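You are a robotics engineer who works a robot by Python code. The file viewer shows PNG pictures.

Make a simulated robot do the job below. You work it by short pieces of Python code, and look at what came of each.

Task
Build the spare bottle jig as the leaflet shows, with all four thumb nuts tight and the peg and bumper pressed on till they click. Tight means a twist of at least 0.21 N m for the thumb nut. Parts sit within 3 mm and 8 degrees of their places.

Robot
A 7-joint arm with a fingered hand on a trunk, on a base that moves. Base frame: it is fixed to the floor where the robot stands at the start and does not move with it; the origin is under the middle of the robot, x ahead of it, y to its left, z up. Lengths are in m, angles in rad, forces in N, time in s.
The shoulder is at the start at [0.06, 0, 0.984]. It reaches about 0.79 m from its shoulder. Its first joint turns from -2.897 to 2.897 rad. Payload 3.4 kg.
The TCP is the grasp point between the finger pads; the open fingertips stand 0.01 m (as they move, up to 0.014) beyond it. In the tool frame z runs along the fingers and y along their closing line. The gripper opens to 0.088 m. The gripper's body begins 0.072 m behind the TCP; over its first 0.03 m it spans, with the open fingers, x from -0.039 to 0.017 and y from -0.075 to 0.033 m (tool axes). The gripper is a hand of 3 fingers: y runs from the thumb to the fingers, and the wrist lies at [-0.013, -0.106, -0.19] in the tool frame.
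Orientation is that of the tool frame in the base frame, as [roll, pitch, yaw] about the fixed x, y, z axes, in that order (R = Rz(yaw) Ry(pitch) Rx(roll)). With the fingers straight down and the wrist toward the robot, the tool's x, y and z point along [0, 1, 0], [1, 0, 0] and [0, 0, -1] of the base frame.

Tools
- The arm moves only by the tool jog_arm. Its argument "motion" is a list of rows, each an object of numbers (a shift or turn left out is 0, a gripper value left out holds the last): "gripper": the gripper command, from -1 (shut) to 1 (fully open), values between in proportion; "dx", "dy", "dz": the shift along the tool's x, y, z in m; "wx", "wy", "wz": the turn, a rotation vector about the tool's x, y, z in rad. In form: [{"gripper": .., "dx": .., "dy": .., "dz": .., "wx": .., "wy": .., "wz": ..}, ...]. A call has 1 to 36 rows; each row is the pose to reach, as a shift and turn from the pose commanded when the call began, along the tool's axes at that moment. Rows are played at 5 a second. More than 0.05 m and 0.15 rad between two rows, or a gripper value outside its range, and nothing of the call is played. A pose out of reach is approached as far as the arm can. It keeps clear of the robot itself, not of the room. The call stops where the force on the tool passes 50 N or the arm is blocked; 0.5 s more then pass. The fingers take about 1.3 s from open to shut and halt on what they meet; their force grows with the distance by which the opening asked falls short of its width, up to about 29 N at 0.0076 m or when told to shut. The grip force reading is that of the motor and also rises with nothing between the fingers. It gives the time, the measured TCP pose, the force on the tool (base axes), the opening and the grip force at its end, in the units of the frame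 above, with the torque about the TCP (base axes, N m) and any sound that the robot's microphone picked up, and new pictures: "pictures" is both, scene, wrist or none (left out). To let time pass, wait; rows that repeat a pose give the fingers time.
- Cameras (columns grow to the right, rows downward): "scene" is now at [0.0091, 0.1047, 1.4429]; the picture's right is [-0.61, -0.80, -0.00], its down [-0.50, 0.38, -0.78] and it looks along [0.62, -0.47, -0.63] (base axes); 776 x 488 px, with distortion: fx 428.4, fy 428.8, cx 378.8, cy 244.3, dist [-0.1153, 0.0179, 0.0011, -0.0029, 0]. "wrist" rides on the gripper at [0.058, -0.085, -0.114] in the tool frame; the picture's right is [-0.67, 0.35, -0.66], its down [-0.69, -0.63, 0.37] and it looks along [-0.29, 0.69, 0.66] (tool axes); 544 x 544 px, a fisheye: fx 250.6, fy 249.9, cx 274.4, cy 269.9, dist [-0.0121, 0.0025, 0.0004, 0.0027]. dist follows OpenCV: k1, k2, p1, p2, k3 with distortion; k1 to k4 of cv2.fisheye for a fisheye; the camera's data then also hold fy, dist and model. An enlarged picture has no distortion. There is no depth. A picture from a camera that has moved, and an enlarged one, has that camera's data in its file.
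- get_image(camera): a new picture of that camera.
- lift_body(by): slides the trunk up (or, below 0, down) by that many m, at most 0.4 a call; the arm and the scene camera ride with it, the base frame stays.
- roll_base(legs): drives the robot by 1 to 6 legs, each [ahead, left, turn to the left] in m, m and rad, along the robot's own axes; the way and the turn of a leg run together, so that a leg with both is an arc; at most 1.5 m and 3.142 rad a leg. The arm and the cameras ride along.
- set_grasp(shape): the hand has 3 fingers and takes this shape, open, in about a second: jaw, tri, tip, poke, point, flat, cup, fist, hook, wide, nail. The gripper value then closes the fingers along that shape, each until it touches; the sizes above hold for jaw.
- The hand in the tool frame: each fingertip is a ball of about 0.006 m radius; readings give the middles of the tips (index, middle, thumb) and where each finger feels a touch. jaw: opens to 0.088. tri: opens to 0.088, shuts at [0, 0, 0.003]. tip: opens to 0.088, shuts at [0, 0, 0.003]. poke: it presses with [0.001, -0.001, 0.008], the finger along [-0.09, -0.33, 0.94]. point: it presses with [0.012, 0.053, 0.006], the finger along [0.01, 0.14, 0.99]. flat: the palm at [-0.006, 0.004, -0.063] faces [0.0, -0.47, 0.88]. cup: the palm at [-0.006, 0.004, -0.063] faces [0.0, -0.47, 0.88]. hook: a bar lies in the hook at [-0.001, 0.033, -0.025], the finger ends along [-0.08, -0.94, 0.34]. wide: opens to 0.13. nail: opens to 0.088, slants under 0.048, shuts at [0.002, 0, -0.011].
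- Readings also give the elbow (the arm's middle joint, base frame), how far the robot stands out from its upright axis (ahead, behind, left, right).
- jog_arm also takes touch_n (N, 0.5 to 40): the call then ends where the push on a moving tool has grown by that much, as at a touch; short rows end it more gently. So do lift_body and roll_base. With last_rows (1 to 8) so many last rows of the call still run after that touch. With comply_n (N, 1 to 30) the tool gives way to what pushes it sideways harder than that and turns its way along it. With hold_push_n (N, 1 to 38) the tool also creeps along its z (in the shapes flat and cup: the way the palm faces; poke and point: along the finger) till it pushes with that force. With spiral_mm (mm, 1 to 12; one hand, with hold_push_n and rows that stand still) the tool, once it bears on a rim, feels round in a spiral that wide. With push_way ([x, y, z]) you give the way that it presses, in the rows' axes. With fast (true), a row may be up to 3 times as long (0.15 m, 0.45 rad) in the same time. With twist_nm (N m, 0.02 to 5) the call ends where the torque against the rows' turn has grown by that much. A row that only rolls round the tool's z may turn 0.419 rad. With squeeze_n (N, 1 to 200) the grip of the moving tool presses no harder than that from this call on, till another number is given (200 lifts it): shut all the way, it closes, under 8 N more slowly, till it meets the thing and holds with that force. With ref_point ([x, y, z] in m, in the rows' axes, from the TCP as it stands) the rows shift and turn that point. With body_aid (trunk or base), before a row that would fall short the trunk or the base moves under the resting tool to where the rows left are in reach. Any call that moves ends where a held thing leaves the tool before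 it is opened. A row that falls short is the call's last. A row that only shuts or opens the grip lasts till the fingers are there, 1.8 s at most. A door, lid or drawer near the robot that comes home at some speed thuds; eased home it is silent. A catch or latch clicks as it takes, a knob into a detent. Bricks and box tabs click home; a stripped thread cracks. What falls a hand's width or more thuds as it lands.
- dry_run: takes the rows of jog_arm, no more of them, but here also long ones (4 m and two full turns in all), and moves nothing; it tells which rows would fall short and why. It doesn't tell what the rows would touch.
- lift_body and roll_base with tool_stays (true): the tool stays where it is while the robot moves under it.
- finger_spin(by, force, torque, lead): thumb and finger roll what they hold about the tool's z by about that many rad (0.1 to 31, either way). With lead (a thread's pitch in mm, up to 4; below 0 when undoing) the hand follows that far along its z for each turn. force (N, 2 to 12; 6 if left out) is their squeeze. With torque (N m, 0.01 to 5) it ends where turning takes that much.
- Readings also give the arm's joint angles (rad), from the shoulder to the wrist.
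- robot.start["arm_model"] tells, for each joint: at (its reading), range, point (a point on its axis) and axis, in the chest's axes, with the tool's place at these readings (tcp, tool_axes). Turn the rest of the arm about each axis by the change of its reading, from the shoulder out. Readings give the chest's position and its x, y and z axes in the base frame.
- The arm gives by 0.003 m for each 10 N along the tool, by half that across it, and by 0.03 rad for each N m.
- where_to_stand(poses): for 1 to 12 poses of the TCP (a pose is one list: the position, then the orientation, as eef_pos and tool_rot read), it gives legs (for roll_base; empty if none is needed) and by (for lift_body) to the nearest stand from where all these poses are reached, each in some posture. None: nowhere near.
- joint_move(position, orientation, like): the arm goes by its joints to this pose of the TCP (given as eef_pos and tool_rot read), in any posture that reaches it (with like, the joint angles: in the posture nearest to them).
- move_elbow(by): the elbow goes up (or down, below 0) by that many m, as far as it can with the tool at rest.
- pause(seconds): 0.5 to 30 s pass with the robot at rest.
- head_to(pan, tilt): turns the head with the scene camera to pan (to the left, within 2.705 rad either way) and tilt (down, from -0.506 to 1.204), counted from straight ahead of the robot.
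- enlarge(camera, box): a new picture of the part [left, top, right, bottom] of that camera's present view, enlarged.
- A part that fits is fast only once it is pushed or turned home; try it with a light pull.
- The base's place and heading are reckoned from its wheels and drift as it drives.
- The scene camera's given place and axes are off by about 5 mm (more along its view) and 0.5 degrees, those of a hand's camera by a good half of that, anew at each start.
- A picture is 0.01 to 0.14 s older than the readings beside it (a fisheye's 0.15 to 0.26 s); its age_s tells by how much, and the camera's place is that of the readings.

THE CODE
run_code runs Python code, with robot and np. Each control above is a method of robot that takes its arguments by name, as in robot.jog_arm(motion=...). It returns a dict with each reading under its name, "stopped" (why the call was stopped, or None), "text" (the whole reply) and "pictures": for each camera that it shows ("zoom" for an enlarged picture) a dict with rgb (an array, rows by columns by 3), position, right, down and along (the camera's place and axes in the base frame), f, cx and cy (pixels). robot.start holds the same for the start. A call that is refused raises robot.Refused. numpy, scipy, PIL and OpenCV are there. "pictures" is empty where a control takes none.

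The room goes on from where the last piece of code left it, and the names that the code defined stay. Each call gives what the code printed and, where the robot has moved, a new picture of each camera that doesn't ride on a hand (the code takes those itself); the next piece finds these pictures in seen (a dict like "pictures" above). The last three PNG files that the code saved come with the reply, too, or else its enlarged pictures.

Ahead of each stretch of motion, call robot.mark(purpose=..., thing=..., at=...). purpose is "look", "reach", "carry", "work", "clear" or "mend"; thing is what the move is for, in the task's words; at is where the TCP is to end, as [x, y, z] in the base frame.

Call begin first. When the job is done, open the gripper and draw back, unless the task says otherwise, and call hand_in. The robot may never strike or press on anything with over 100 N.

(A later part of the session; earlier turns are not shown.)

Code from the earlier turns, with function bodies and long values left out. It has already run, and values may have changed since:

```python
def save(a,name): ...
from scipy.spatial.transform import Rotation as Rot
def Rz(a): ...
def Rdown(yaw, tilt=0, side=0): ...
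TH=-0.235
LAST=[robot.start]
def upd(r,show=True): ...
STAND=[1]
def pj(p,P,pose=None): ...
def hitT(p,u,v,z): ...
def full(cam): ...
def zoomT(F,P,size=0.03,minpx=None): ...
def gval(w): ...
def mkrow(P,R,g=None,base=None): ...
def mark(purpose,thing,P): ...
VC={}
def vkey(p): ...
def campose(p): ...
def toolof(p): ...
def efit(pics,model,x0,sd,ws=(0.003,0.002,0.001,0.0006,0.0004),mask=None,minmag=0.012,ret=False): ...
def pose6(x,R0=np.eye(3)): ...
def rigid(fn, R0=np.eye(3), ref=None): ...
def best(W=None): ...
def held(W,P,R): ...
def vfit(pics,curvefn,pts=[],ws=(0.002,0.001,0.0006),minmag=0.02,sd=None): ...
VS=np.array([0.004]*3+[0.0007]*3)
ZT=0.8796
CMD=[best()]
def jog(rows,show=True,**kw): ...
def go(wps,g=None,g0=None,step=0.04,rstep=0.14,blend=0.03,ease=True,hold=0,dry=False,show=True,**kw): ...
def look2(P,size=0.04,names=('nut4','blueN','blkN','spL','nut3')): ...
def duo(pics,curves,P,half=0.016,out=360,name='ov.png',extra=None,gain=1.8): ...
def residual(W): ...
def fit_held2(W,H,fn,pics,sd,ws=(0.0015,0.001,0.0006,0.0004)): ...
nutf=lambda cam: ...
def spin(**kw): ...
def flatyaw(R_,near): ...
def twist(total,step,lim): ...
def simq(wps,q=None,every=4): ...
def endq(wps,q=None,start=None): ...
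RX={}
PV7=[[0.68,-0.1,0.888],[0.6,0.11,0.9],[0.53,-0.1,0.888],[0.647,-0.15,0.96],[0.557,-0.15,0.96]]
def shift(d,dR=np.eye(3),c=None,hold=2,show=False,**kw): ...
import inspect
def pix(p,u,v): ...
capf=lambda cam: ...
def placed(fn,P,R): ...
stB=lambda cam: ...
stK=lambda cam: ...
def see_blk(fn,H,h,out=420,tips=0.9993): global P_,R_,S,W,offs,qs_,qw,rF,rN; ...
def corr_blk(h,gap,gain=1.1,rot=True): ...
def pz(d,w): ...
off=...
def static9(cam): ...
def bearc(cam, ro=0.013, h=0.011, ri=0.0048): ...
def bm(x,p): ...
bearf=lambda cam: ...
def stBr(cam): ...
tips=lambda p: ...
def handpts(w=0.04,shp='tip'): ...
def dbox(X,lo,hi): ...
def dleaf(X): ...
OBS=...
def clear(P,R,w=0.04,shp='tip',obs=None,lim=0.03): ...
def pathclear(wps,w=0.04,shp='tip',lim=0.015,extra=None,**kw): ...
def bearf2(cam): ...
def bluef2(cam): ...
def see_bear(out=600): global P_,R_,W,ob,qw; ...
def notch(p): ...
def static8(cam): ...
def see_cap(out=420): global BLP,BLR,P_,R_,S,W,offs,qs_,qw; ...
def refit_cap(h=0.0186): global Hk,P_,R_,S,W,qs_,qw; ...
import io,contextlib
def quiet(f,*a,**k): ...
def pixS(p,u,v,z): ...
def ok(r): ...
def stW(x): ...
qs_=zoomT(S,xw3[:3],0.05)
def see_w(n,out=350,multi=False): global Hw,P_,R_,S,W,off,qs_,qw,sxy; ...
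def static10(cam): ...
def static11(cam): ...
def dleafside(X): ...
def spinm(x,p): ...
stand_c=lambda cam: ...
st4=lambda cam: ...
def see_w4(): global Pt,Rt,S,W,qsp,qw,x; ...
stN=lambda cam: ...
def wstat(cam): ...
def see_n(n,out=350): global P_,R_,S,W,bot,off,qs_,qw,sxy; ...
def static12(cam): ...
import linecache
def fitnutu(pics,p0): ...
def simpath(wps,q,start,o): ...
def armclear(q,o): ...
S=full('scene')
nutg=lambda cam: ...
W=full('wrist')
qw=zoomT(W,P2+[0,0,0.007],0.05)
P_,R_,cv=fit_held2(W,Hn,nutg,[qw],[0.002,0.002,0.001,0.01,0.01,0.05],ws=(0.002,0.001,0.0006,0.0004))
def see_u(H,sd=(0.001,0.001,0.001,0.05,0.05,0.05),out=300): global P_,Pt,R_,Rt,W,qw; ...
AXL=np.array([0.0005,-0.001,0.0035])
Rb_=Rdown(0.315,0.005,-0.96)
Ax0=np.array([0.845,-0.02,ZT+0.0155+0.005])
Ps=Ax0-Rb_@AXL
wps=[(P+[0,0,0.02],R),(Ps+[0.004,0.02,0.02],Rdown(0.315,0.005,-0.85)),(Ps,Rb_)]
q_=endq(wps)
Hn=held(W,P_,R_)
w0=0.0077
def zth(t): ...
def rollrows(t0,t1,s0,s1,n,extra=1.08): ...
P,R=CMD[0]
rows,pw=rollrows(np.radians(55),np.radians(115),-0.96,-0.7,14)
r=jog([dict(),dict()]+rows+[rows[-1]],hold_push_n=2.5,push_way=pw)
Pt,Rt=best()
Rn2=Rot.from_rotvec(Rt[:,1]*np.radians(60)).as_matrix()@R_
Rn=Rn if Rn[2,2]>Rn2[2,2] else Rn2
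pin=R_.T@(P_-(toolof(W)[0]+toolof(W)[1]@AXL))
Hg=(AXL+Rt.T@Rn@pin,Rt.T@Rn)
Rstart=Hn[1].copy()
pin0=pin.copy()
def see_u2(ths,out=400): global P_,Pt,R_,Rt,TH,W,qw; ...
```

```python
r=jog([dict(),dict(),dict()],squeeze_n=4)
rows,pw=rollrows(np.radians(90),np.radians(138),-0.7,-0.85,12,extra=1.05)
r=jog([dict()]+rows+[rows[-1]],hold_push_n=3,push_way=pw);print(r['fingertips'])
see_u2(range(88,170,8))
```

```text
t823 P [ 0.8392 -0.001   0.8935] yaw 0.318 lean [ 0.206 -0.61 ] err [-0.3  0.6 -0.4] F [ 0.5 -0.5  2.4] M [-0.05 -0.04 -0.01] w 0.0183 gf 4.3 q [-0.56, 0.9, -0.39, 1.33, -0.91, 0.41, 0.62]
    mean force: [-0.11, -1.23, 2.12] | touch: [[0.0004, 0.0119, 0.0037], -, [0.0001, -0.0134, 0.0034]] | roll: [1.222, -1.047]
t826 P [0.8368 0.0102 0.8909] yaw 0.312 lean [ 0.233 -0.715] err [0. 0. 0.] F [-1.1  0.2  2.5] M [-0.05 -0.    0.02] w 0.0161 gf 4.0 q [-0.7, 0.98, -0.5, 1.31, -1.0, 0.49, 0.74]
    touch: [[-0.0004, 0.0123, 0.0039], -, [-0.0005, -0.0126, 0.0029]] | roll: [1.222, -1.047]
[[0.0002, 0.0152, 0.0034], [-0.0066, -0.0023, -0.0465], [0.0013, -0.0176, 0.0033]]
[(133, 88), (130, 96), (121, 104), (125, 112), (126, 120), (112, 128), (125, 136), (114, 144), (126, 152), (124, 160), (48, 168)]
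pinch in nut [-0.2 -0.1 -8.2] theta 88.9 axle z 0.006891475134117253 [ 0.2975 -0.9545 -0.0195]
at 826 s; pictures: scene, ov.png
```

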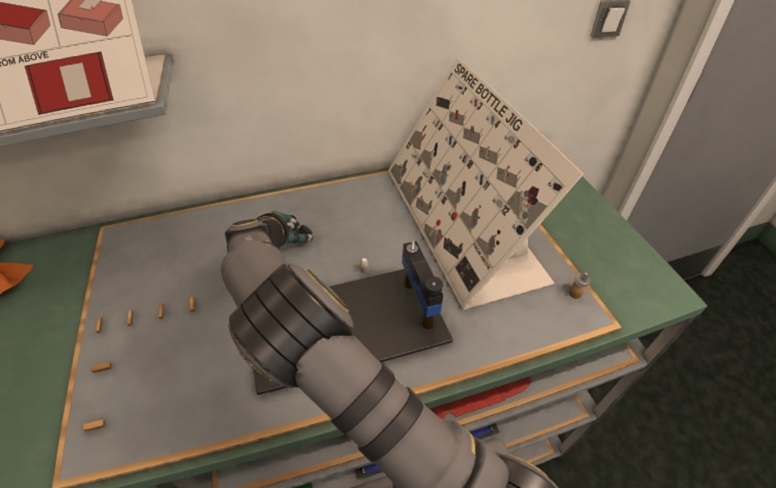

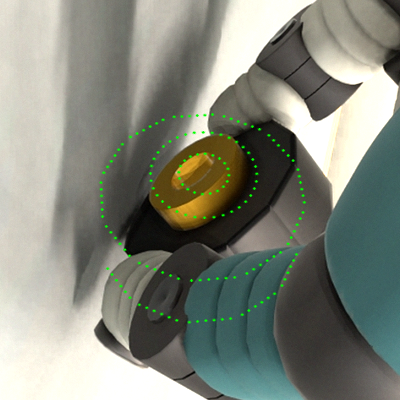

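```python
P,R=CMD[0]
r=jog([dict(gripper=gval(0.042)),dict(),dict()],squeeze_n=9)
W=full('wrist');VC[vkey(W)]=np.zeros(6);Pt,Rt=toolof(W);c=Pt+Rt@AXL;qw=zoomT(W,c,0.07);duo([qw],None,c,0.035,out=400,gain=2.2)
```

```text
t827 P [0.8373 0.0103 0.8904] yaw 0.313 lean [ 0.233 -0.713] err [ 0.6  0.  -0.1] F [0.5 0.  0. ] M [-0.01  0.03 -0.03] w 0.0427 gf 0.1 q [-0.7, 0.98, -0.5, 1.31, -1.0, 0.49, 0.74]
    mean force: [-0.31, -0.07, 0.6] | roll: [1.222, -1.047]
at 827 s; pictures: scene, ov.png
```

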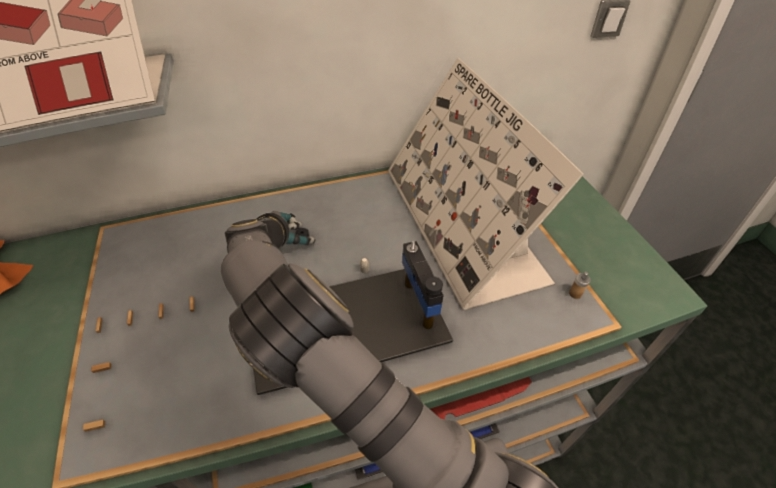

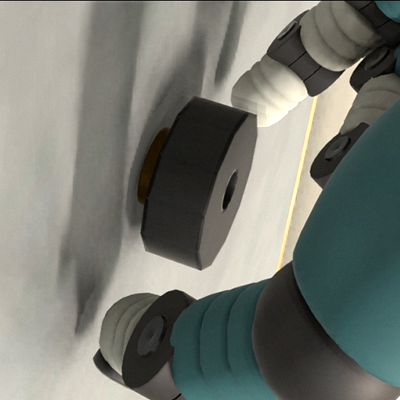

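```python
u,v=pix(qw,231,189);cam=campose(qw)[1];ray=hitT(qw,u,v,ZT+0.0139)-cam
yh=np.array([np.cos(0.315),np.sin(0.315),0]);t=((c-cam)@yh)/(ray@yh);g0=cam+t*ray;print(g0,hitT(qw,u,v,ZT+0.0139),c)
mdl=rigid(nutg,Rz(0.055));x=efit([qw],mdl,np.r_[g0,0,0,0],[0.004,0.004,0.002,0.01,0.01,0.2],ws=(0.002,0.0015,0.001,0.0006));Pn_,Rn_=pose6(x,Rz(0.055));print(Pn_,x[5])
P,R=CMD[0];Ra=Rdown(0.315);Ph=np.r_[Pn_[:2],ZT+0.0139+0.012]
mark('reach','last thumb nut',Ph-[0,0,0.014])
ok(go([(P+[0,0,0.012],R),(Ph,Ra)],step=0.01,rstep=0.12,blend=0.004,hold=3))
W=full('wrist');VC[vkey(W)]=np.zeros(6);qw=zoomT(W,np.r_[Pn_[:2],ZT+0.008],0.06);Pt,Rt=toolof(W)
save(qw['rgb'],'a.png');print(pj(qw,np.r_[Pn_[:2],ZT+0.0139]))
```

```text
[0.8344 0.0134 0.8916] [0.8268 0.0191 0.8935] [0.8363 0.0076 0.886 ]
  efit n 126 inl 119 sd [ 0.68  0.51  0.18  5.1   5.02 50.51]
[0.8335 0.0138 0.8916] 0.16920495454303636
t830 P [0.8328 0.0134 0.9047] yaw 0.320 lean [0.002 0.001] err [-0.5 -0.9 -0.6] F [ 0.1  0.4 -0.4] M [ 0.03 -0.   -0.04] w 0.0427 gf 0.0 q [0.17, 0.85, 0.43, 1.24, -0.3, 0.47, -0.07]
    mean force: [0.27, 0.35, 0.39] | roll: [1.396, -0.873]
[311.1589 243.1226]
at 830 s; pictures: scene, a.png
```

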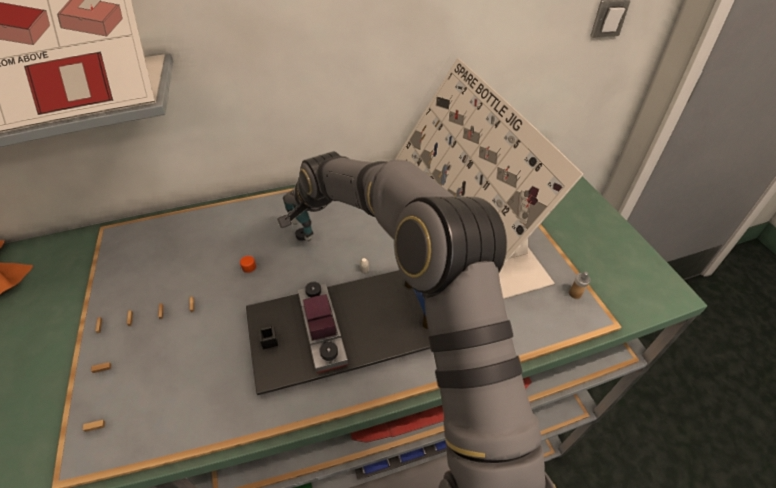

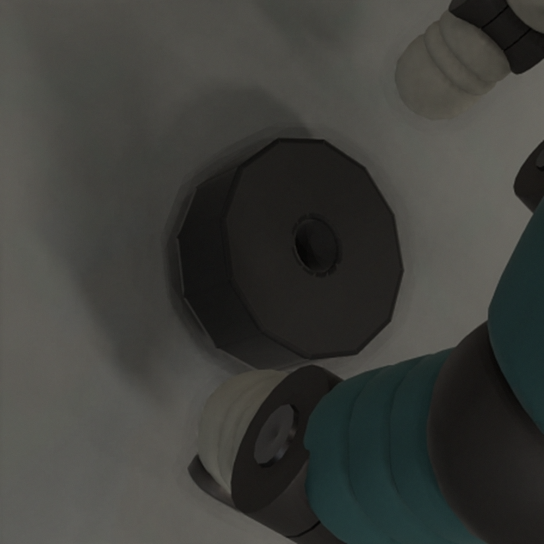

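```python
def fitnut2(pics,top,sd=(0.002,0.002,0.0005)):
    out=[]
    for a in(0,0.13,0.26,0.39):
        mdl=rigid(nutf,Rz(a));buf=io.StringIO()
        with contextlib.redirect_stdout(buf): x=efit(pics,mdl,np.r_[top,0,0,0],list(sd)+[0.005,0.005,0.2],ws=(0.0015,0.001,0.0006,0.0004),minmag=0.004)
        P,R=pose6(x,Rz(a));out.append((int(buf.getvalue().split('inl')[1].split()[0]),P,R));print(out[-1][0],P,np.arctan2(R[1,0],R[0,0])%(np.pi/6))
    return max(out,key=lambda o:o[0])[1:]
P3,R3=fitnut2([qw],hitT(qw,316,245,ZT+0.0135))
yw=flatyaw(R3,0.32);print(yw);Ra=Rdown(yw);P,R=CMD[0]
Pd=P3-Ra@[0.0004,-0.0008,-0.002];d=Pd-Pt+0.45*residual(W)*[1,1,0]
r=go([(P+d*[1,1,0.35],Ra),(P+d,Ra)],step=0.004,rstep=0.08,blend=0.002,ease=False,hold=2,touch_n=3)
W=full('wrist');VC[vkey(W)]=np.zeros(6);qw=zoomT(W,P3,0.05)
Hn=held(W,P3,R3);P_,R_,cv=fit_held2(W,Hn,nutf,[qw],[0.002,0.002,0.001,0.01,0.01,0.1],ws=(0.002,0.001,0.0006,0.0004));print(LAST[0]['fingertips'],residual(W))
Pt,Rt=toolof(W)
duo([qw],cv,P3,0.025,out=300,gain=2.6,extra=tips)
```

```text
109 [0.8345 0.0131 0.8931] 0.07082683530132108
110 [0.8346 0.0131 0.8929] 0.24101032824463547
115 [0.8346 0.0131 0.8929] 0.2488828219672893
112 [0.8346 0.0131 0.8929] 0.2550107765607935
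0.5106822097664387
t832 P [0.8345 0.0133 0.8901] yaw 0.509 lean [0.002 0.003] err [-0.9  0.  -0.6] F [ 0.3 -0.1  1.2] M [ 0.03  0.02 -0.01] w 0.0427 gf 0.1 q [0.29, 0.96, 0.59, 1.17, -0.29, 0.52, -0.36]
    mean force: [-0.02, 0.37, -0.36] | roll: [1.571, -0.698]
  efit n 123 inl 105 sd [ 0.37  0.08  0.43  8.49  8.1  29.05]
part [0.8339 0.0135 0.8919] axis [ 0.0041 -0.002   1.    ] in tool [-0.0003 -0.0006 -0.0024]
[[0.0, 0.027, 0.0029], [-0.0073, -0.0027, -0.0408], [-0.0001, -0.0283, 0.0024]] [-0.0011  0.0011 -0.0007]
at 832 s; pictures: scene, ov.png
```

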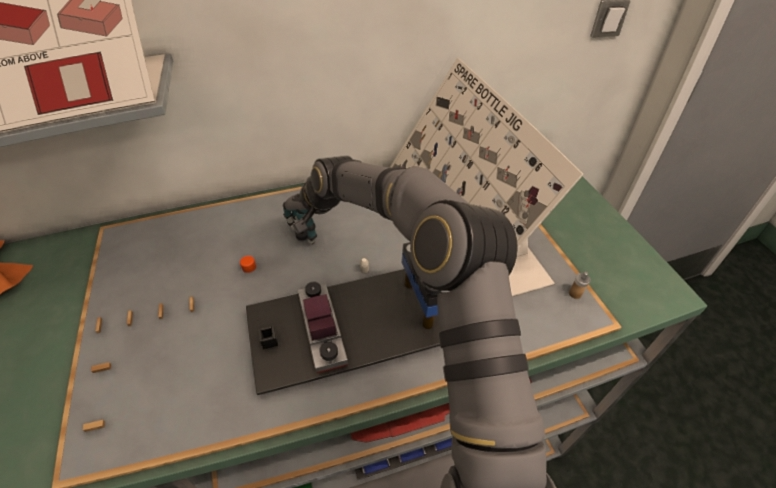

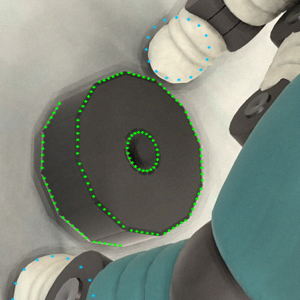

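```python
row=dict(dx=-0.0005)
r=jog([dict(row,gripper=-1.0),row,row,row],squeeze_n=9)
W=full('wrist');VC[vkey(W)]=np.zeros(6);qw=zoomT(W,P3,0.05);Hn=held(W,P_,R_)
P_,R_,cv=fit_held2(W,Hn,nutf,[qw],[0.001]*3+[0.08,0.08,0.2],ws=(0.002,0.0015,0.001,0.0006,0.0004));Hn=held(W,P_,R_)
assert 0.017<r['grip_width']<0.025 and R_[2,2]>0.99
P,R=CMD[0];Rp=Rdown(1.35);Pp=np.r_[RX['rodF'],0.9993+0.014+0.006]-Rp@Hn[0]
wps=[(P+[-0.003,0,0.04],R),(np.r_[0.74,-0.06,1.02],Rdown(0.95)),(Pp+[0.008,0.008,0.012],Rp),(Pp,Rp)]
q_=endq(wps);print(q_,pathclear(wps,0.028,blend=0.015));assert q_[1]<0.001
mark('carry','last thumb nut',Pp-[0,0,0.016])
ok(go(wps,step=0.035,blend=0.015,hold=3))
src=inspect.getsource(see_n).replace("np.array([0.25,-1.35,0.5,-0.08,0,0.03])*1e-3 if STAND[0]==3 else VC.get(vkey(S),np.zeros(6))","SV0[STAND[0]].copy()").replace('0.013*R_','0.0138*R_')
SV0={3:np.array([0.25,-1.35,0.5,-0.08,0,0.03])*1e-3,4:np.array([0.1,-0.4,0.3,0,-0.1,0])*1e-3}
linecache.cache['code_see_n']=(len(src),None,src.splitlines(True),'code_see_n');exec(compile(src,'code_see_n','exec'))
see_n('rodF')
```

```text
t834 P [0.8345 0.0133 0.8902] yaw 0.509 lean [0.002 0.003] err [-0.9  0.  -0.5] F [ 0.8 -0.2  0.9] M [-0.01 -0.02 -0.02] w 0.0214 gf 8.8 q [0.29, 0.96, 0.59, 1.17, -0.29, 0.52, -0.36]
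    mean force: [0.16, 0.03, 0.04] | touch: [[0.0002, 0.0117, 0.0035], -, [0.0002, -0.0147, 0.0021]] | roll: [1.571, -0.698]
  efit n 116 inl 100 sd [ 0.45  0.09  0.51 16.58 11.28 34.5 ]
part [0.8331 0.0135 0.8918] axis [ 0.0083 -0.0007  1.    ] in tool [ 0.0001 -0.0013 -0.0023]
(array([ 1.2405,  0.7293,  1.2169,  1.5162, -0.0325,  1.2659, -1.4855]), np.float64(4.3407151392596586e-05), np.float64(0.7412605030245871), 11) {'rodF': (15, 'thumb', 21, 22)}
t837 P [ 0.6475 -0.1497  1.0159] yaw 1.348 lean [0.003 0.006] err [ 0.  -1.4 -1.2] F [ 0.6 -0.6 -0.1] M [-0.04 -0.02  0.02] w 0.0216 gf 9.0 q [1.25, 0.74, 1.23, 1.52, -0.04, 1.26, -1.48]
    mean force: [-0.28, 0.02, -0.31] | touch: [[0.0002, 0.0113, 0.0032], -, [-0.0004, -0.0149, 0.0021]] | roll: [1.047, -1.047]
  efit n 930 inl 541 sd [0.31 0.47 0.45 0.13 0.09 0.09]
  view corr [ 1.7  3.2  0.  -0.8  0.7 -0.3] was [0. 0. 0. 0. 0. 0.]
  efit n 245 inl 218 sd [ 0.11  0.06  0.11 10.07  8.88 26.08]
part [ 0.6461 -0.1507  1.0194] axis [ 0.0035 -0.014   0.9999] in tool [ 0.0002 -0.0018 -0.0031]
rod [ 0.04 -0.14] off [-0.86 -0.77  6.29] res [-0.0005 -0.0004 -0.0005]
at 837 s; pictures: scene, ov.png
```

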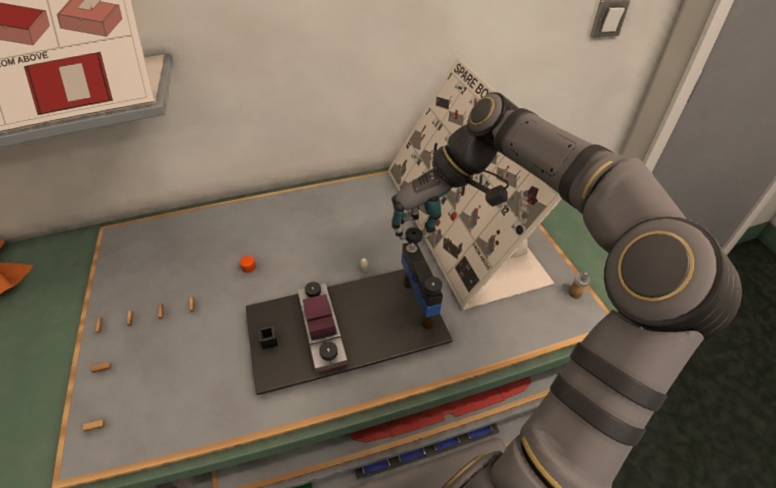

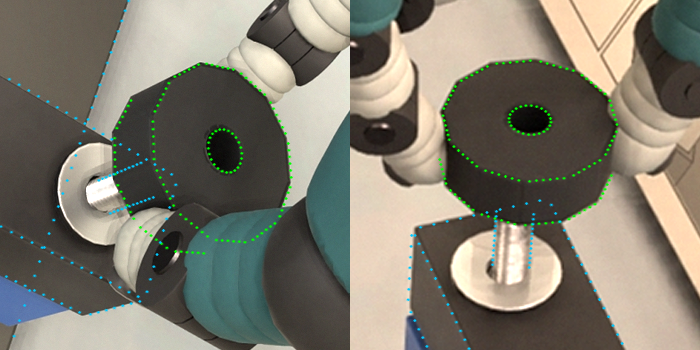

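```python
Hn=held(W,P_,R_)
shift(np.r_[-off[:2]*0.85,0.0018-off[2]],hold=3)
see_n('rodF',0)
```

```text
efit n 934 inl 581 sd [0.3  0.48 0.46 0.13 0.09 0.09]
  view corr [ 1.3  4.4 -1.5 -0.4  0.5 -0.6] was [0. 0. 0. 0. 0. 0.]
  efit n 239 inl 174 sd [ 0.11  0.06  0.11 10.42  8.22 25.87]
part [ 0.6452 -0.1507  1.0138] axis [-0.0102 -0.0242  0.9997] in tool [ 0.0004 -0.0018 -0.0033]
rod [ 0.08 -0.12] off [-1.68 -0.57  0.72] res [-0.0017 -0.0008 -0.0013]
at 838 s; pictures: scene, n.png
```

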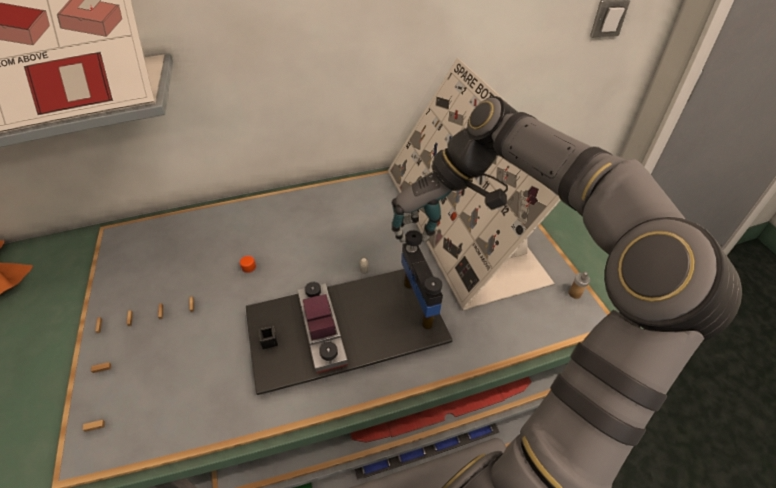

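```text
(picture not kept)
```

```python
Hn=held(W,P_,R_)
shift(np.r_[-off[:2]*0.9,0.0002],hold=3)
see_n('rodF',300)
```

```text
efit n 951 inl 611 sd [0.3  0.46 0.45 0.13 0.09 0.09]
  view corr [ 2.5  2.8 -1.5 -0.4 -0.1  0. ] was [0. 0. 0. 0. 0. 0.]
  efit n 242 inl 170 sd [ 0.11  0.06  0.11 10.4   8.11 25.37]
part [ 0.6474 -0.1501  1.0145] axis [-0.0113 -0.0281  0.9995] in tool [ 0.0004 -0.0017 -0.0032]
rod [ 0.04 -0.07] off [ 0.58 -0.03  1.38] res [-0.001  -0.0006 -0.0005]
at 839 s; pictures: scene, ov.png
```

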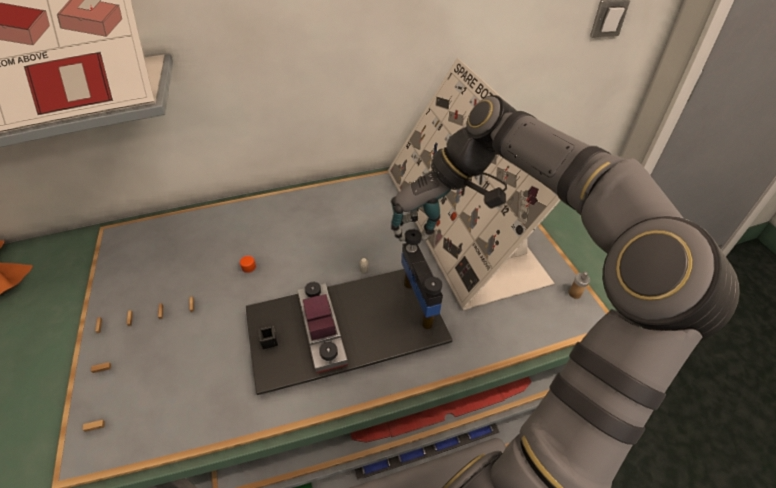

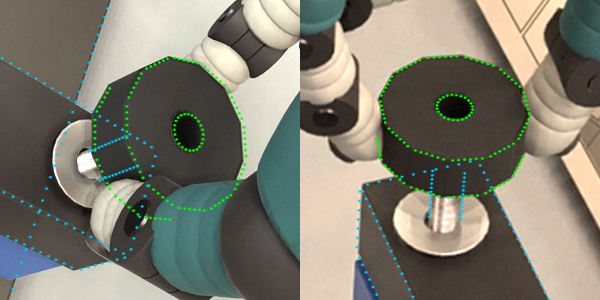

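```python
Hn=held(W,P_,R_)
P,R=CMD[0];d=np.array([0.0,0.0001,0])
r=go([(P+d+[0,0,-0.0005],R),(P+d+[0,0,-0.015],R)],step=0.0015,blend=0.0002,ease=False,touch_n=2.5)
see_n('rodF',300)
```

```text
t842 STOP: stopped in row 10: the force on the tool changed by as much as was asked; the commanded po P [ 0.6492 -0.1491  1.0028] yaw 1.348 lean [0.003 0.004] err [0. 0. 0.] F [-3.1 -0.3 -0.6] M [-0.02  0.01 -0.05] w 0.0219 gf 8.7 q [1.23, 0.76, 1.21, 1.54, -0.06, 1.23, -1.49]
    touch: [[0.0015, 0.0118, 0.0028], -, [0.0013, -0.0144, 0.0022]] | roll: [4.189, -1.222]
  efit n 940 inl 581 sd [0.28 0.48 0.43 0.13 0.08 0.08]
  view corr [ 0.8  2.5 -0.8 -1.3  1.  -0.2] was [0. 0. 0. 0. 0. 0.]
  efit n 241 inl 213 sd [ 0.1   0.06  0.1   9.14  7.81 24.48]
part [ 0.6467 -0.1497  1.0043] axis [-0.0015 -0.0208  0.9998] in tool [ 0.0017 -0.0017 -0.0027]
rod [0. 0.] off [-0.14  0.25 -8.84] res [-0.0006  0.0002 -0.0006]
at 842 s; pictures: scene, ov.png
```

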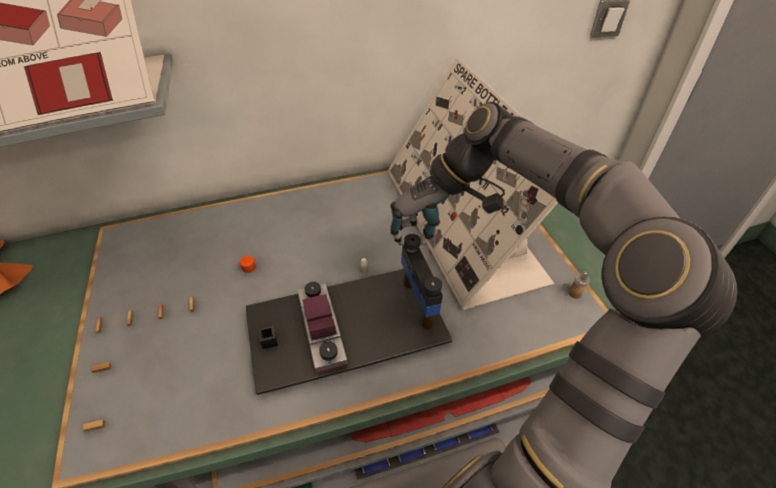

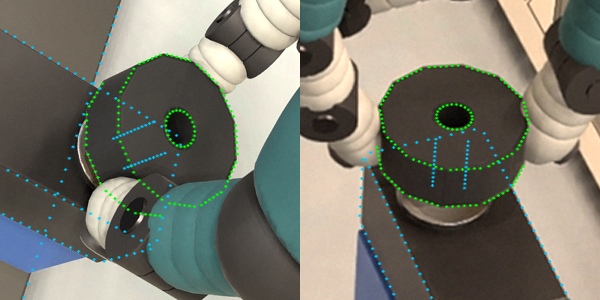

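```python
Hn=held(W,P_,R_)
P,R=CMD[0];d=np.array([-0.0016,0.0,0])
r=go([(P+d,R),(P+d+[0,0,-0.003],R)],step=0.001,blend=0.0002,ease=False,touch_n=4)
see_n('rodF',0);Pt,Rt=toolof(W);e=Rt.T@(P_-Pt)-[0.0003,-0.001,-0.002];print(e)
mark('work','last thumb nut',CMD[0][0]-[0,0,0.004])
if np.linalg.norm(e[:2])<0.0016 and P_[2]<1.0036:
    Hn=held(W,P_,R_);r=spin(by=13,lead=1.2);see_n('rodF',300)
```

```text
t843 P [ 0.6482 -0.1479  0.9993] yaw 1.348 lean [0.003 0.006] err [0.7 1.  0.1] F [-3.4 -0.8  1.7] M [-0.03 -0.01  0.03] w 0.0218 gf 9.0 q [1.24, 0.76, 1.21, 1.54, -0.06, 1.22, -1.49]
    touch: [[0.0013, 0.011, 0.003], -, [0.0017, -0.0142, 0.0021]] | roll: [4.189, -1.222]
  efit n 958 inl 557 sd [0.29 0.48 0.45 0.12 0.09 0.09]
  view corr [ 1.4  5.  -0.4 -0.3 -0.2 -0.3] was [0. 0. 0. 0. 0. 0.]
  efit n 246 inl 205 sd [ 0.1   0.06  0.11  9.59  8.54 26.4 ]
part [ 0.6465 -0.1497  1.0026] axis [0.0136 0.0035 0.9999] in tool [ 0.0011 -0.0019 -0.0036]
rod [0. 0.] off [ -0.6   -0.17 -10.46] res [-0.      0.0002 -0.0001]
[ 0.0008 -0.0009 -0.0016]
t883 P [ 0.6505 -0.1483  0.9955] yaw 1.348 lean [0.003 0.006] err [0. 0. 0.] F [-0.3  0.2  0.1] M [ 0.01  0.03 -0.03] w 0.0275 gf 0.0 q [1.24, 0.77, 1.2, 1.55, -0.06, 1.22, -1.49]
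    fingers rolled: 12.968 | strokes: 20
  efit n 961 inl 630 sd [0.26 0.45 0.43 0.11 0.08 0.08]
  view corr [-0.6  5.  -1.6 -0.6  0.8 -0.1] was [0. 0. 0. 0. 0. 0.]
  efit n 249 inl 188 sd [ 0.1   0.06  0.11  8.91  8.41 24.79]
part [ 0.6464 -0.1497  0.9999] axis [ 0.0151 -0.0148  0.9998] in tool [ 0.0018 -0.0015 -0.0038]
rod [0. 0.] off [ -0.71   0.11 -13.23] res [-0.0018 -0.0006  0.0004]
at 883 s; pictures: scene, n.png, ov.png
```

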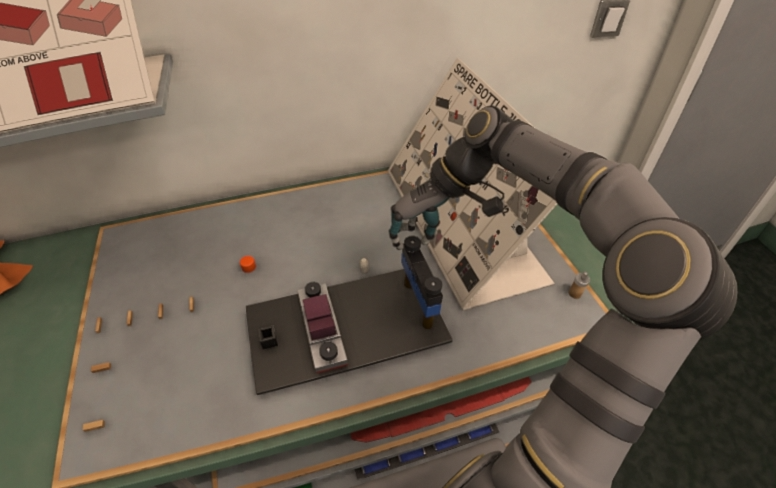

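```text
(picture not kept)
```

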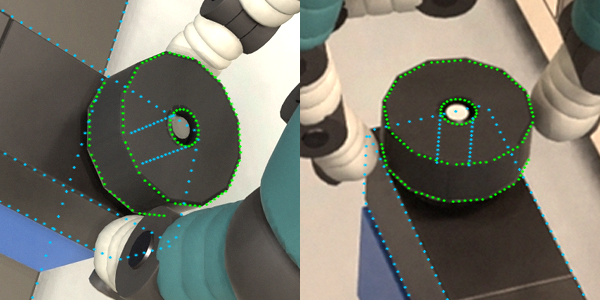

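```python
Pt,Rt=toolof(W);e=Rt.T@(P_-Pt)-[0.0002,-0.001,-0.0022];row=dict(dx=float(e[0]),dy=float(e[1]),dz=float(e[2]))
r=jog([row,row,row],show=False)
Hn=(np.array([0.0002,-0.001,-0.002]),Hn[1])
r=spin(by=10,lead=1.1,torque=0.33);print(r['text'][-200:])
Pt,Rt=best();Hn=(Rt.T@(np.r_[RX['rodF'],0.9989]-Pt),Rt.T@R_);see_n('rodF',300)
```

```text
t936 P [ 0.6607 -0.1477  0.9966] yaw -1.243 lean [-0.002  0.001] err [0. 0. 0.] F [ 0.5 -0.8 -0.6] M [-0.03 -0.02  0.02] w 0.0514 gf 0.0 q [1.95, -0.96, 1.53, 1.84, 0.52, 0.95, 0.79]
    mean force: [0.82, 0.09, -0.03] | fingers rolled: 10.001 | strokes: 14
279]
chest position: [0.1516, -0.1224, 1.0567]
chest axes: [[0.9737, -0.2277, 0.0002], [0.2277, 0.9737, -0.0009], [0.0, 0.0009, 1.0]]
head pan, tilt: [-0.302, 0.798]
fingers rolled: 10.001
strokes: 14
  efit n 629 inl 419 sd [0.64 0.71 0.56 0.14 0.12 0.16]
  view corr [ 2.2 -1.4  0.8 -0.3 -0.2  0.2] was [0. 0. 0. 0. 0. 0.]
  efit n 151 inl 116 sd [ 0.09  0.14  0.14 14.28 16.17 41.09]
part [ 0.6484 -0.1421  1.0077] axis [-0.0048 -0.0412  0.9991] in tool [-0.0098 -0.01   -0.0112]
rod [0. 0.] off [ 1.6   8.1  -5.35] res [-0.0001  0.0001 -0.0005]
at 936 s; pictures: scene, ov.png
```

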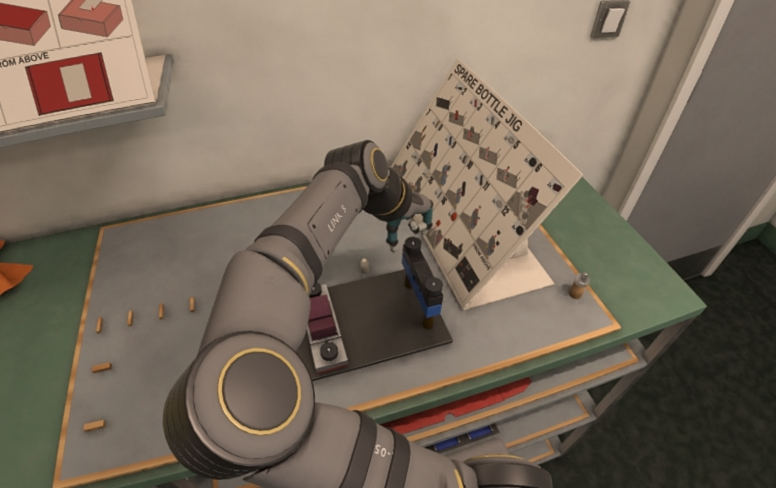

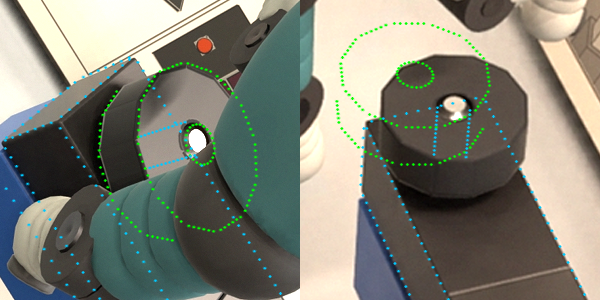

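```python
print(r['text'][:520])
Pn_,Rn_=fitnut2([qw,qs_],np.r_[RX['rodF'],0.9989],sd=(0.001,0.001,0.001))
duo([qw,qs_],lambda p:placed(nutf,Pn_,Rn_)(campose(p)[1]),Pn_-[0,0,0.005],0.028,out=300,gain=2.2)
yg=flatyaw(Rn_,-0.85);print(yg)
Rg=Rdown(yg);Pg=np.r_[Pn_[:2],Pn_[2]-0.002]-Rg@[0.0002,-0.0008,0]
print(simq([(Pg,Rg),(Pg,Rdown(yg-0.7))],every=3))
```

```text
time_s: 936.4
eef_pos: [0.6078, -0.2995, 0.9966]
tool_rot: [-3.14, 0.002, 0.092]
wrist_force: [0.3, -0.9, -0.6]
mean force: [0.82, 0.09, -0.03]
wrist_torque: [-0.03, -0.01, 0.02]
grip_width: 0.0514
gripper_force: 0.0
shape: tip
fingertips: [[0.0002, 0.0303, 0.0037], [-0.0077, -0.0021, -0.0397], [0.0, -0.0316, 0.0028]]
joint angles: [1.951, -0.96, 1.534, 1.843, 0.524, 0.946, 0.794]
elbow: [0.3626, 0.0155, 1.2056]
trunk travel left (down, up): [-0.528, 0.062]
robot x, y, heading: [0.1546, -0.1214, -0.233]
stands out:
218 [ 0.6463 -0.1495  0.999 ] 0.4504987158157531
213 [ 0.6463 -0.1494  0.999 ] 0.06747583633566484
220 [ 0.6464 -0.1496  0.9989] 0.3464203863151477
212 [ 0.6464 -0.1495  0.999 ] 0.42463460084000737
-0.9625765526805994
  [ 0.656 -0.149  0.997] [ 1.9  -0.91  1.52  1.91  0.52  0.87  0.7 ] 0.0
  [ 0.647 -0.15   0.997] [ 1.84 -0.86  1.49  1.98  0.52  0.8   0.62] 0.0
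  [ 0.647 -0.15   0.997] [ 1.93 -1.01  1.5   1.85  0.53  1.03  0.89] 0.0
  [ 0.647 -0.15   0.997] [ 2.05 -1.11  1.51  1.7   0.53  1.26  1.14] 0.0
[ 2.0462 -1.1131  1.5122  1.7042  0.5311  1.2601  1.1435]
at 936 s; pictures: ov.png
```

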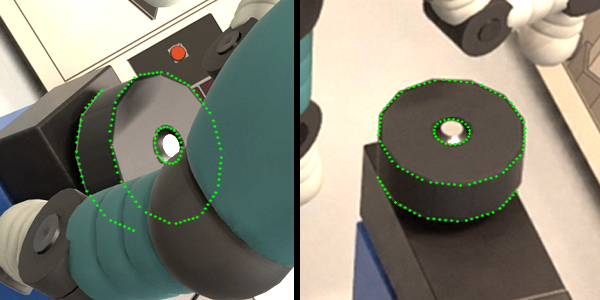

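```python
def nutyaw(pics,P,a):
    for i in range(4):
        mdl=rigid(nutf,Rz(a));x=quiet(efit,pics,mdl,np.r_[P,0,0,0],[0.001]*3+[0.003,0.003,0.3],ws=(0.0008,0.0005,0.0004),minmag=0.006);P=x[:3];a+=x[5]
    return P,a
for a in(0.3,0.45): print(nutyaw([qw,qs_],Pn_,a))
Pn_,an=nutyaw([qw,qs_],Pn_,0.4);yg=flatyaw(Rz(an),-0.9);Rg=Rdown(yg);print(yg)
Pt,Rt=toolof(W);P,R=CMD[0];Pg=np.r_[Pn_[:2],Pn_[2]-0.002]-Rg@[0.0002,-0.0008,0];d=Pg-Pt
mark('work','last thumb nut',Pg)
ok(go([(P+d,Rg)],step=0.004,rstep=0.08,hold=4))
def see_fixed(Pn_,an):
    global W,S,qw,qs_,Pt,Rt
    W,S,qw,qs_=look2(Pn_-[0,0,0.005],0.06);VC[vkey(S)]=SV0[STAND[0]].copy()
    stn=lambda cam:placed(nutf,Pn_,Rz(an))(cam)+static10(cam)
    VC[vkey(W)]=np.zeros(6);pv=[qw]+[p for p in (zoomT(W,X,0.1) for X in PV7) if p is not None];vfit(pv,stn,ws=(0.003,0.002,0.001,0.0006),sd=VS*0.35)
    Pq,aq=nutyaw([qw],Pn_,an);Pt,Rt=toolof(W);e=Rt.T@(Pn_-Pt);print('nut in tool',e,'yaw',aq,residual(W),LAST[0]['fingertips'])
    duo([qw,qs_],lambda p:placed(nutf,Pq,Rz(aq))(campose(p)[1]),Pn_-[0,0,0.005],0.028,out=300,gain=2.2,extra=tips);return e,aq
e,aq=see_fixed(Pn_,an)
```

```text
(array([ 0.6463, -0.1494,  0.999 ]), np.float64(0.43383813871953153))
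(array([ 0.6463, -0.1494,  0.999 ]), np.float64(0.4419459190084451))
-0.8764347989683268
t938 P [ 0.6461 -0.1503  0.9973] yaw -0.880 lean [0.003 0.001] err [-0.8 -0.9  0.4] F [ 0.9 -0.2  0.4] M [ 0.03  0.02 -0.01] w 0.0514 gf 0.0 q [1.79, -0.72, 1.48, 2.05, 0.49, 0.66, 0.43]
    mean force: [0.09, -0.01, -0.02] | roll: [1.92, -3.491]
  efit n 781 inl 596 sd [0.6  0.76 0.42 0.13 0.1  0.12]
  view corr [-0.2  2.2 -0.7  0.5 -0.5 -0.2] was [0. 0. 0. 0. 0. 0.]
nut in tool [ 0.0012 -0.0003 -0.0012] yaw 0.4429020194276413 [-0.0009  0.0001  0.0002] [[0.0002, 0.0303, 0.0037], [-0.0077, -0.0021, -0.0397], [0.0, -0.0316, 0.0028]]
at 939 s; pictures: scene, ov.png
```

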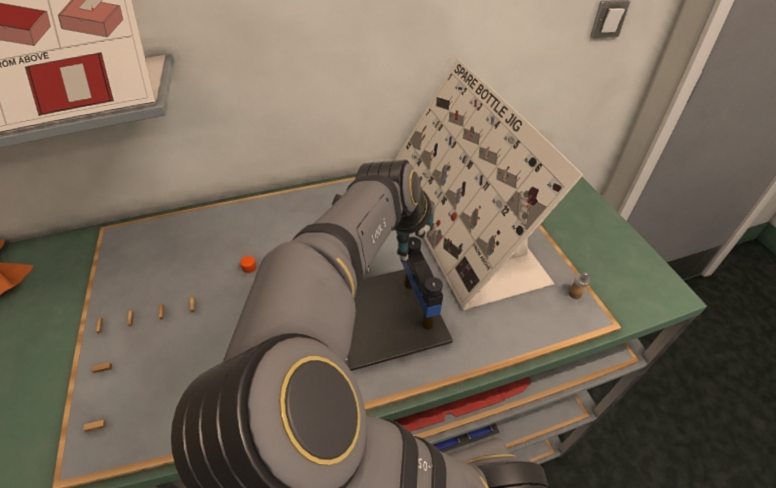

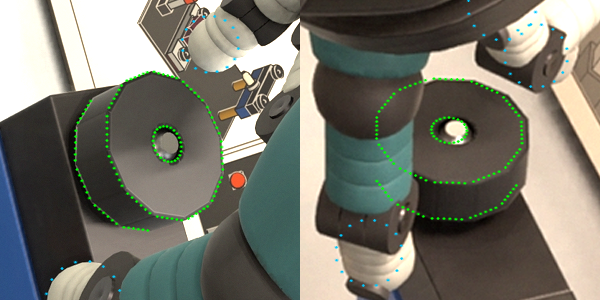

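```python
row=dict(dx=0.0009,dy=0.0003,dz=0.0006)
r=jog([row,row,dict(row,gripper=-1.0),row,row,row],squeeze_n=25)
e,aq=see_fixed(Pn_,an)
```

```text
t941 P [ 0.6465 -0.15    0.9969] yaw -0.882 lean [0.003 0.001] err [-0.9 -0.7  0.6] F [-1.7 -0.2  0.8] M [-0.05 -0.   -0.04] w 0.0181 gf 25.1 q [1.79, -0.72, 1.48, 2.05, 0.49, 0.66, 0.43]
    mean force: [-0.51, -0.06, 0.05] | touch: [[0.0011, 0.0137, 0.0039], -, [0.0001, -0.0146, 0.0022]] | roll: [1.92, -3.491]
  efit n 768 inl 540 sd [0.64 0.76 0.41 0.13 0.11 0.13]
  view corr [-0.5  1.6  0.9  0.4 -0.5 -0.4] was [0. 0. 0. 0. 0. 0.]
nut in tool [ 0.0007 -0.0003 -0.0014] yaw 0.44520174517303046 [-0.0012  0.0003  0.0004] [[0.0002, 0.0149, 0.003], [-0.0072, -0.0038, -0.0467], [0.0008, -0.0177, 0.0019]]
at 941 s; pictures: scene, ov.png
```

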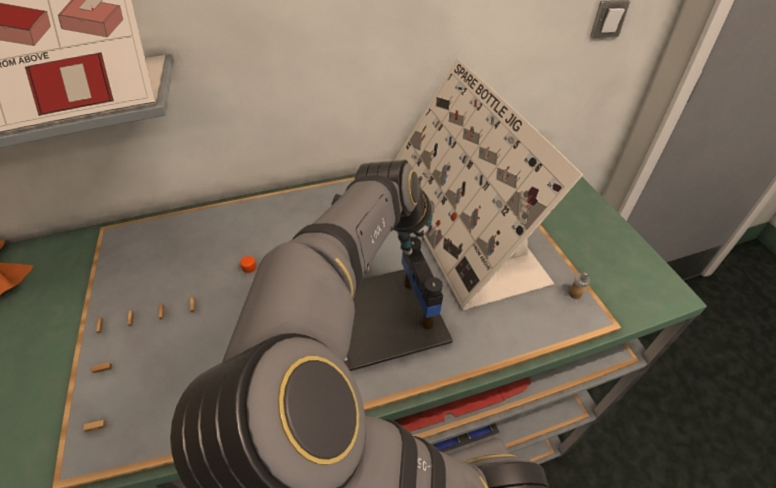

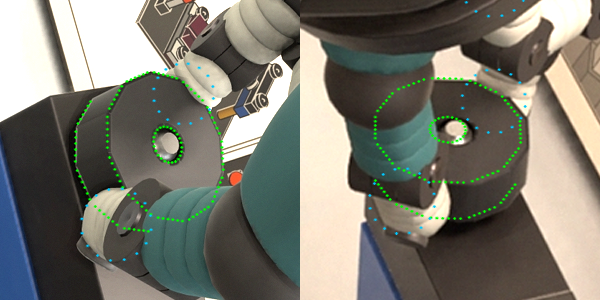

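```python
r=twist(0.68,0.04,0.3)
print(r['wrist_torque'],r['wrist_force'])
r=upd(robot.pause(seconds=0.5),False);print(r['wrist_torque'],r['wrist_force'])
e,aq=see_fixed(Pn_,an)
```

```text
t946 STOP: stopped in row 14: the torque grew by the amount asked; the commanded pose is now the meas P [ 0.6454 -0.1504  0.9966] yaw -1.374 lean [ 0.004 -0.004] err [0. 0. 0.] F [-2.5  0.4  1.9] M [-0.06  0.02  0.28] w 0.0175 gf 24.8 q [1.94, -1.0, 1.5, 1.85, 0.51, 1.02, 0.91]
    touch: [[0.0012, 0.0116, 0.002], -, [0.0004, -0.0147, 0.0021]] | roll: [1.571, -4.014]
[-0.05, 0.03, 0.28] [-2.3, 1.0, 1.9]
[0.01, 0.05, 0.35] [-2.3, 1.7, 0.0]
  efit n 833 inl 504 sd [0.59 0.74 0.46 0.13 0.1  0.16]
  view corr [-0.6 -3.6  2.8 -0.2 -0.2  0.1] was [0. 0. 0. 0. 0. 0.]
nut in tool [ 0.0003 -0.0014 -0.0024] yaw 0.19083291456866955 [ 0.0007  0.0004 -0.0005] [[-0.0001, 0.0138, 0.0033], [-0.0076, -0.0017, -0.0511], [0.0016, -0.0182, 0.0016]]
at 946 s; pictures: scene, ov.png
```

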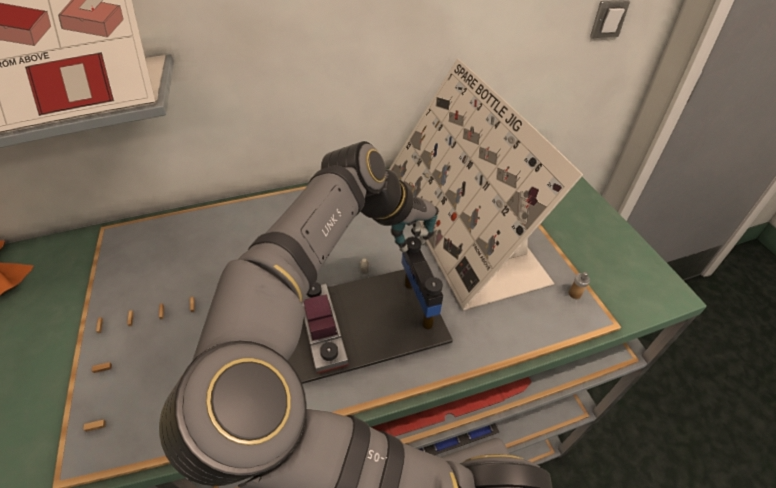

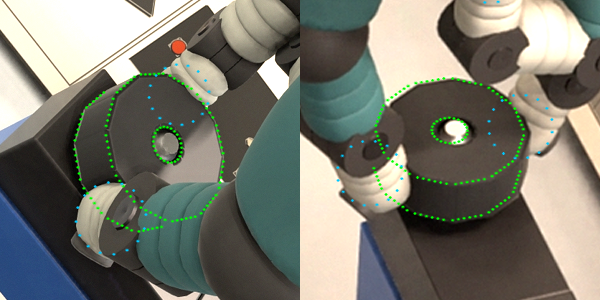

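```python
Pn2,an2=nutyaw([zoomT(S,np.r_[RX['rodN'],0.995],0.05)],np.r_[0.5564,-0.1496,0.9989],0.056);print(Pn2,an2)
Pn2=np.array([0.5564,-0.1496,0.9989]);yg=flatyaw(Rz(an2),-1.25);Rg=Rdown(yg);print(yg)
r=jog([dict(gripper=gval(0.044)),dict()])
Pt,Rt=toolof(W);P,R=CMD[0];Pg=np.r_[Pn2[:2],Pn2[2]-0.002]-Rg@[0.0003,-0.0006,0];d=Pg-Pt
wps=[(P+[0,0,0.022],R),(P+d+[0,0,0.022],Rg),(P+d,Rg)]
q_=endq(wps+[(P+d,Rdown(yg-0.6))]);print(q_);assert q_[1]<0.001
mark('work','thumb nut',Pg)
ok(go(wps,step=0.02,blend=0.008,hold=4))
e,aq=see_fixed(Pn2,an2)
```

```text
[ 0.5562 -0.1503  0.9984] 0.07417594130855339
-1.2348209976871938
t948 P [ 0.6461 -0.1508  0.9962] yaw -1.382 lean [ 0.005 -0.003] err [ 0.9 -0.4 -0.3] F [-0.1 -0.4 -0.9] M [-0.03  0.    0.04] w 0.0439 gf 0.1 q [1.94, -1.01, 1.51, 1.85, 0.51, 1.03, 0.91]
    mean force: [-0.57, 0.13, 0.38] | roll: [1.571, -4.014]
(array([ 1.7894, -1.1259,  1.3487,  2.0345,  0.4815,  1.2891,  1.2038]), np.float64(1.134087125217081e-05), np.float64(0.340215376635872), 11)
t950 P [ 0.5564 -0.1499  0.9963] yaw -1.250 lean [-0.004  0.   ] err [ 1.3  0.5 -0.8] F [ 0.  -0.5  0.3] M [-0.01 -0.02  0.  ] w 0.0439 gf 0.1 q [1.52, -0.94, 1.23, 2.27, 0.45, 0.88, 0.74]
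    mean force: [0.24, -0.03, -0.2] | roll: [2.443, -4.712]
  efit n 769 inl 574 sd [0.68 0.71 0.41 0.12 0.13 0.11]
  view corr [ 2.6  2.5  1.   0.5 -0.7 -0.1] was [0. 0. 0. 0. 0. 0.]
nut in tool [-0.0018  0.0003 -0.0027] yaw 0.06414258866670251 [ 0.0021  0.0018 -0.0011] [[-0.0001, 0.0278, 0.0037], [-0.0076, -0.0033, -0.0399], [0.0002, -0.0289, 0.0025]]
at 951 s; pictures: scene, ov.png
```

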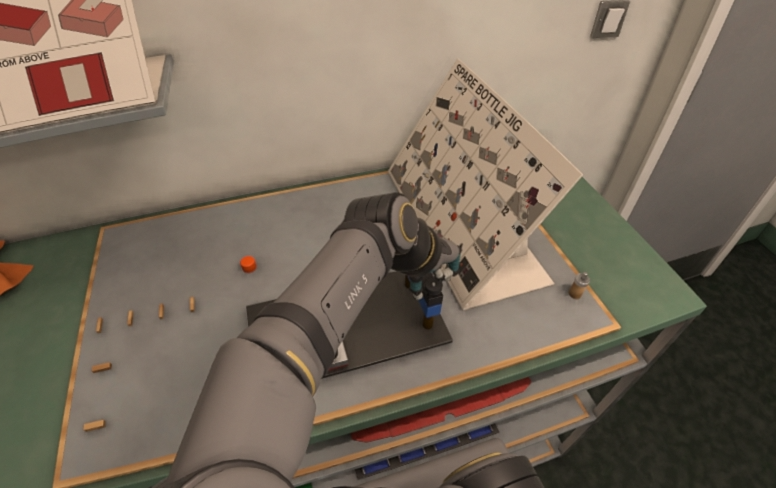

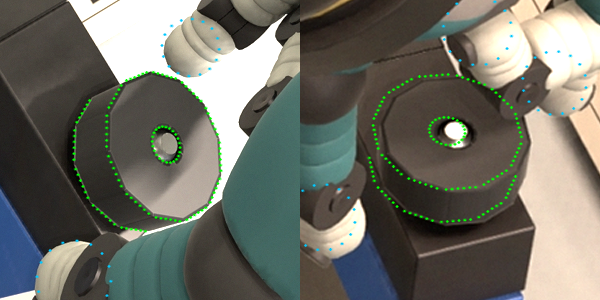

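```python
row=dict(dx=-0.0018,dy=0.0008,dz=-0.0005)
r=jog([row,row,row,dict(row,gripper=-1.0),row,row,row],squeeze_n=25)
e,aq=see_fixed(Pn2,an2)
```

```text
t953 P [ 0.5545 -0.1511  0.9973] yaw -1.252 lean [-0.006  0.001] err [ 0.   1.  -0.8] F [-4.3 -0.   0.5] M [-0.05 -0.02 -0.04] w 0.0191 gf 25.3 q [1.52, -0.94, 1.23, 2.27, 0.45, 0.88, 0.74]
    mean force: [-1.65, 0.42, 0.1] | touch: [[0.0011, 0.013, 0.0038], -, [0.0014, -0.0139, 0.0025]] | roll: [2.618, -4.712]
  efit n 751 inl 548 sd [0.69 0.74 0.4  0.12 0.13 0.12]
  view corr [ 0.1  3.5 -0.5  1.   0.3 -0.4] was [0. 0. 0. 0. 0. 0.]
nut in tool [ 0.0014 -0.0003 -0.0022] yaw 0.06508923282710115 [ 0.0007  0.0013 -0.0008] [[0.0014, 0.015, 0.0028], [-0.0069, -0.0029, -0.0462], [-0.0009, -0.0171, 0.0023]]
at 953 s; pictures: scene, ov.png
```

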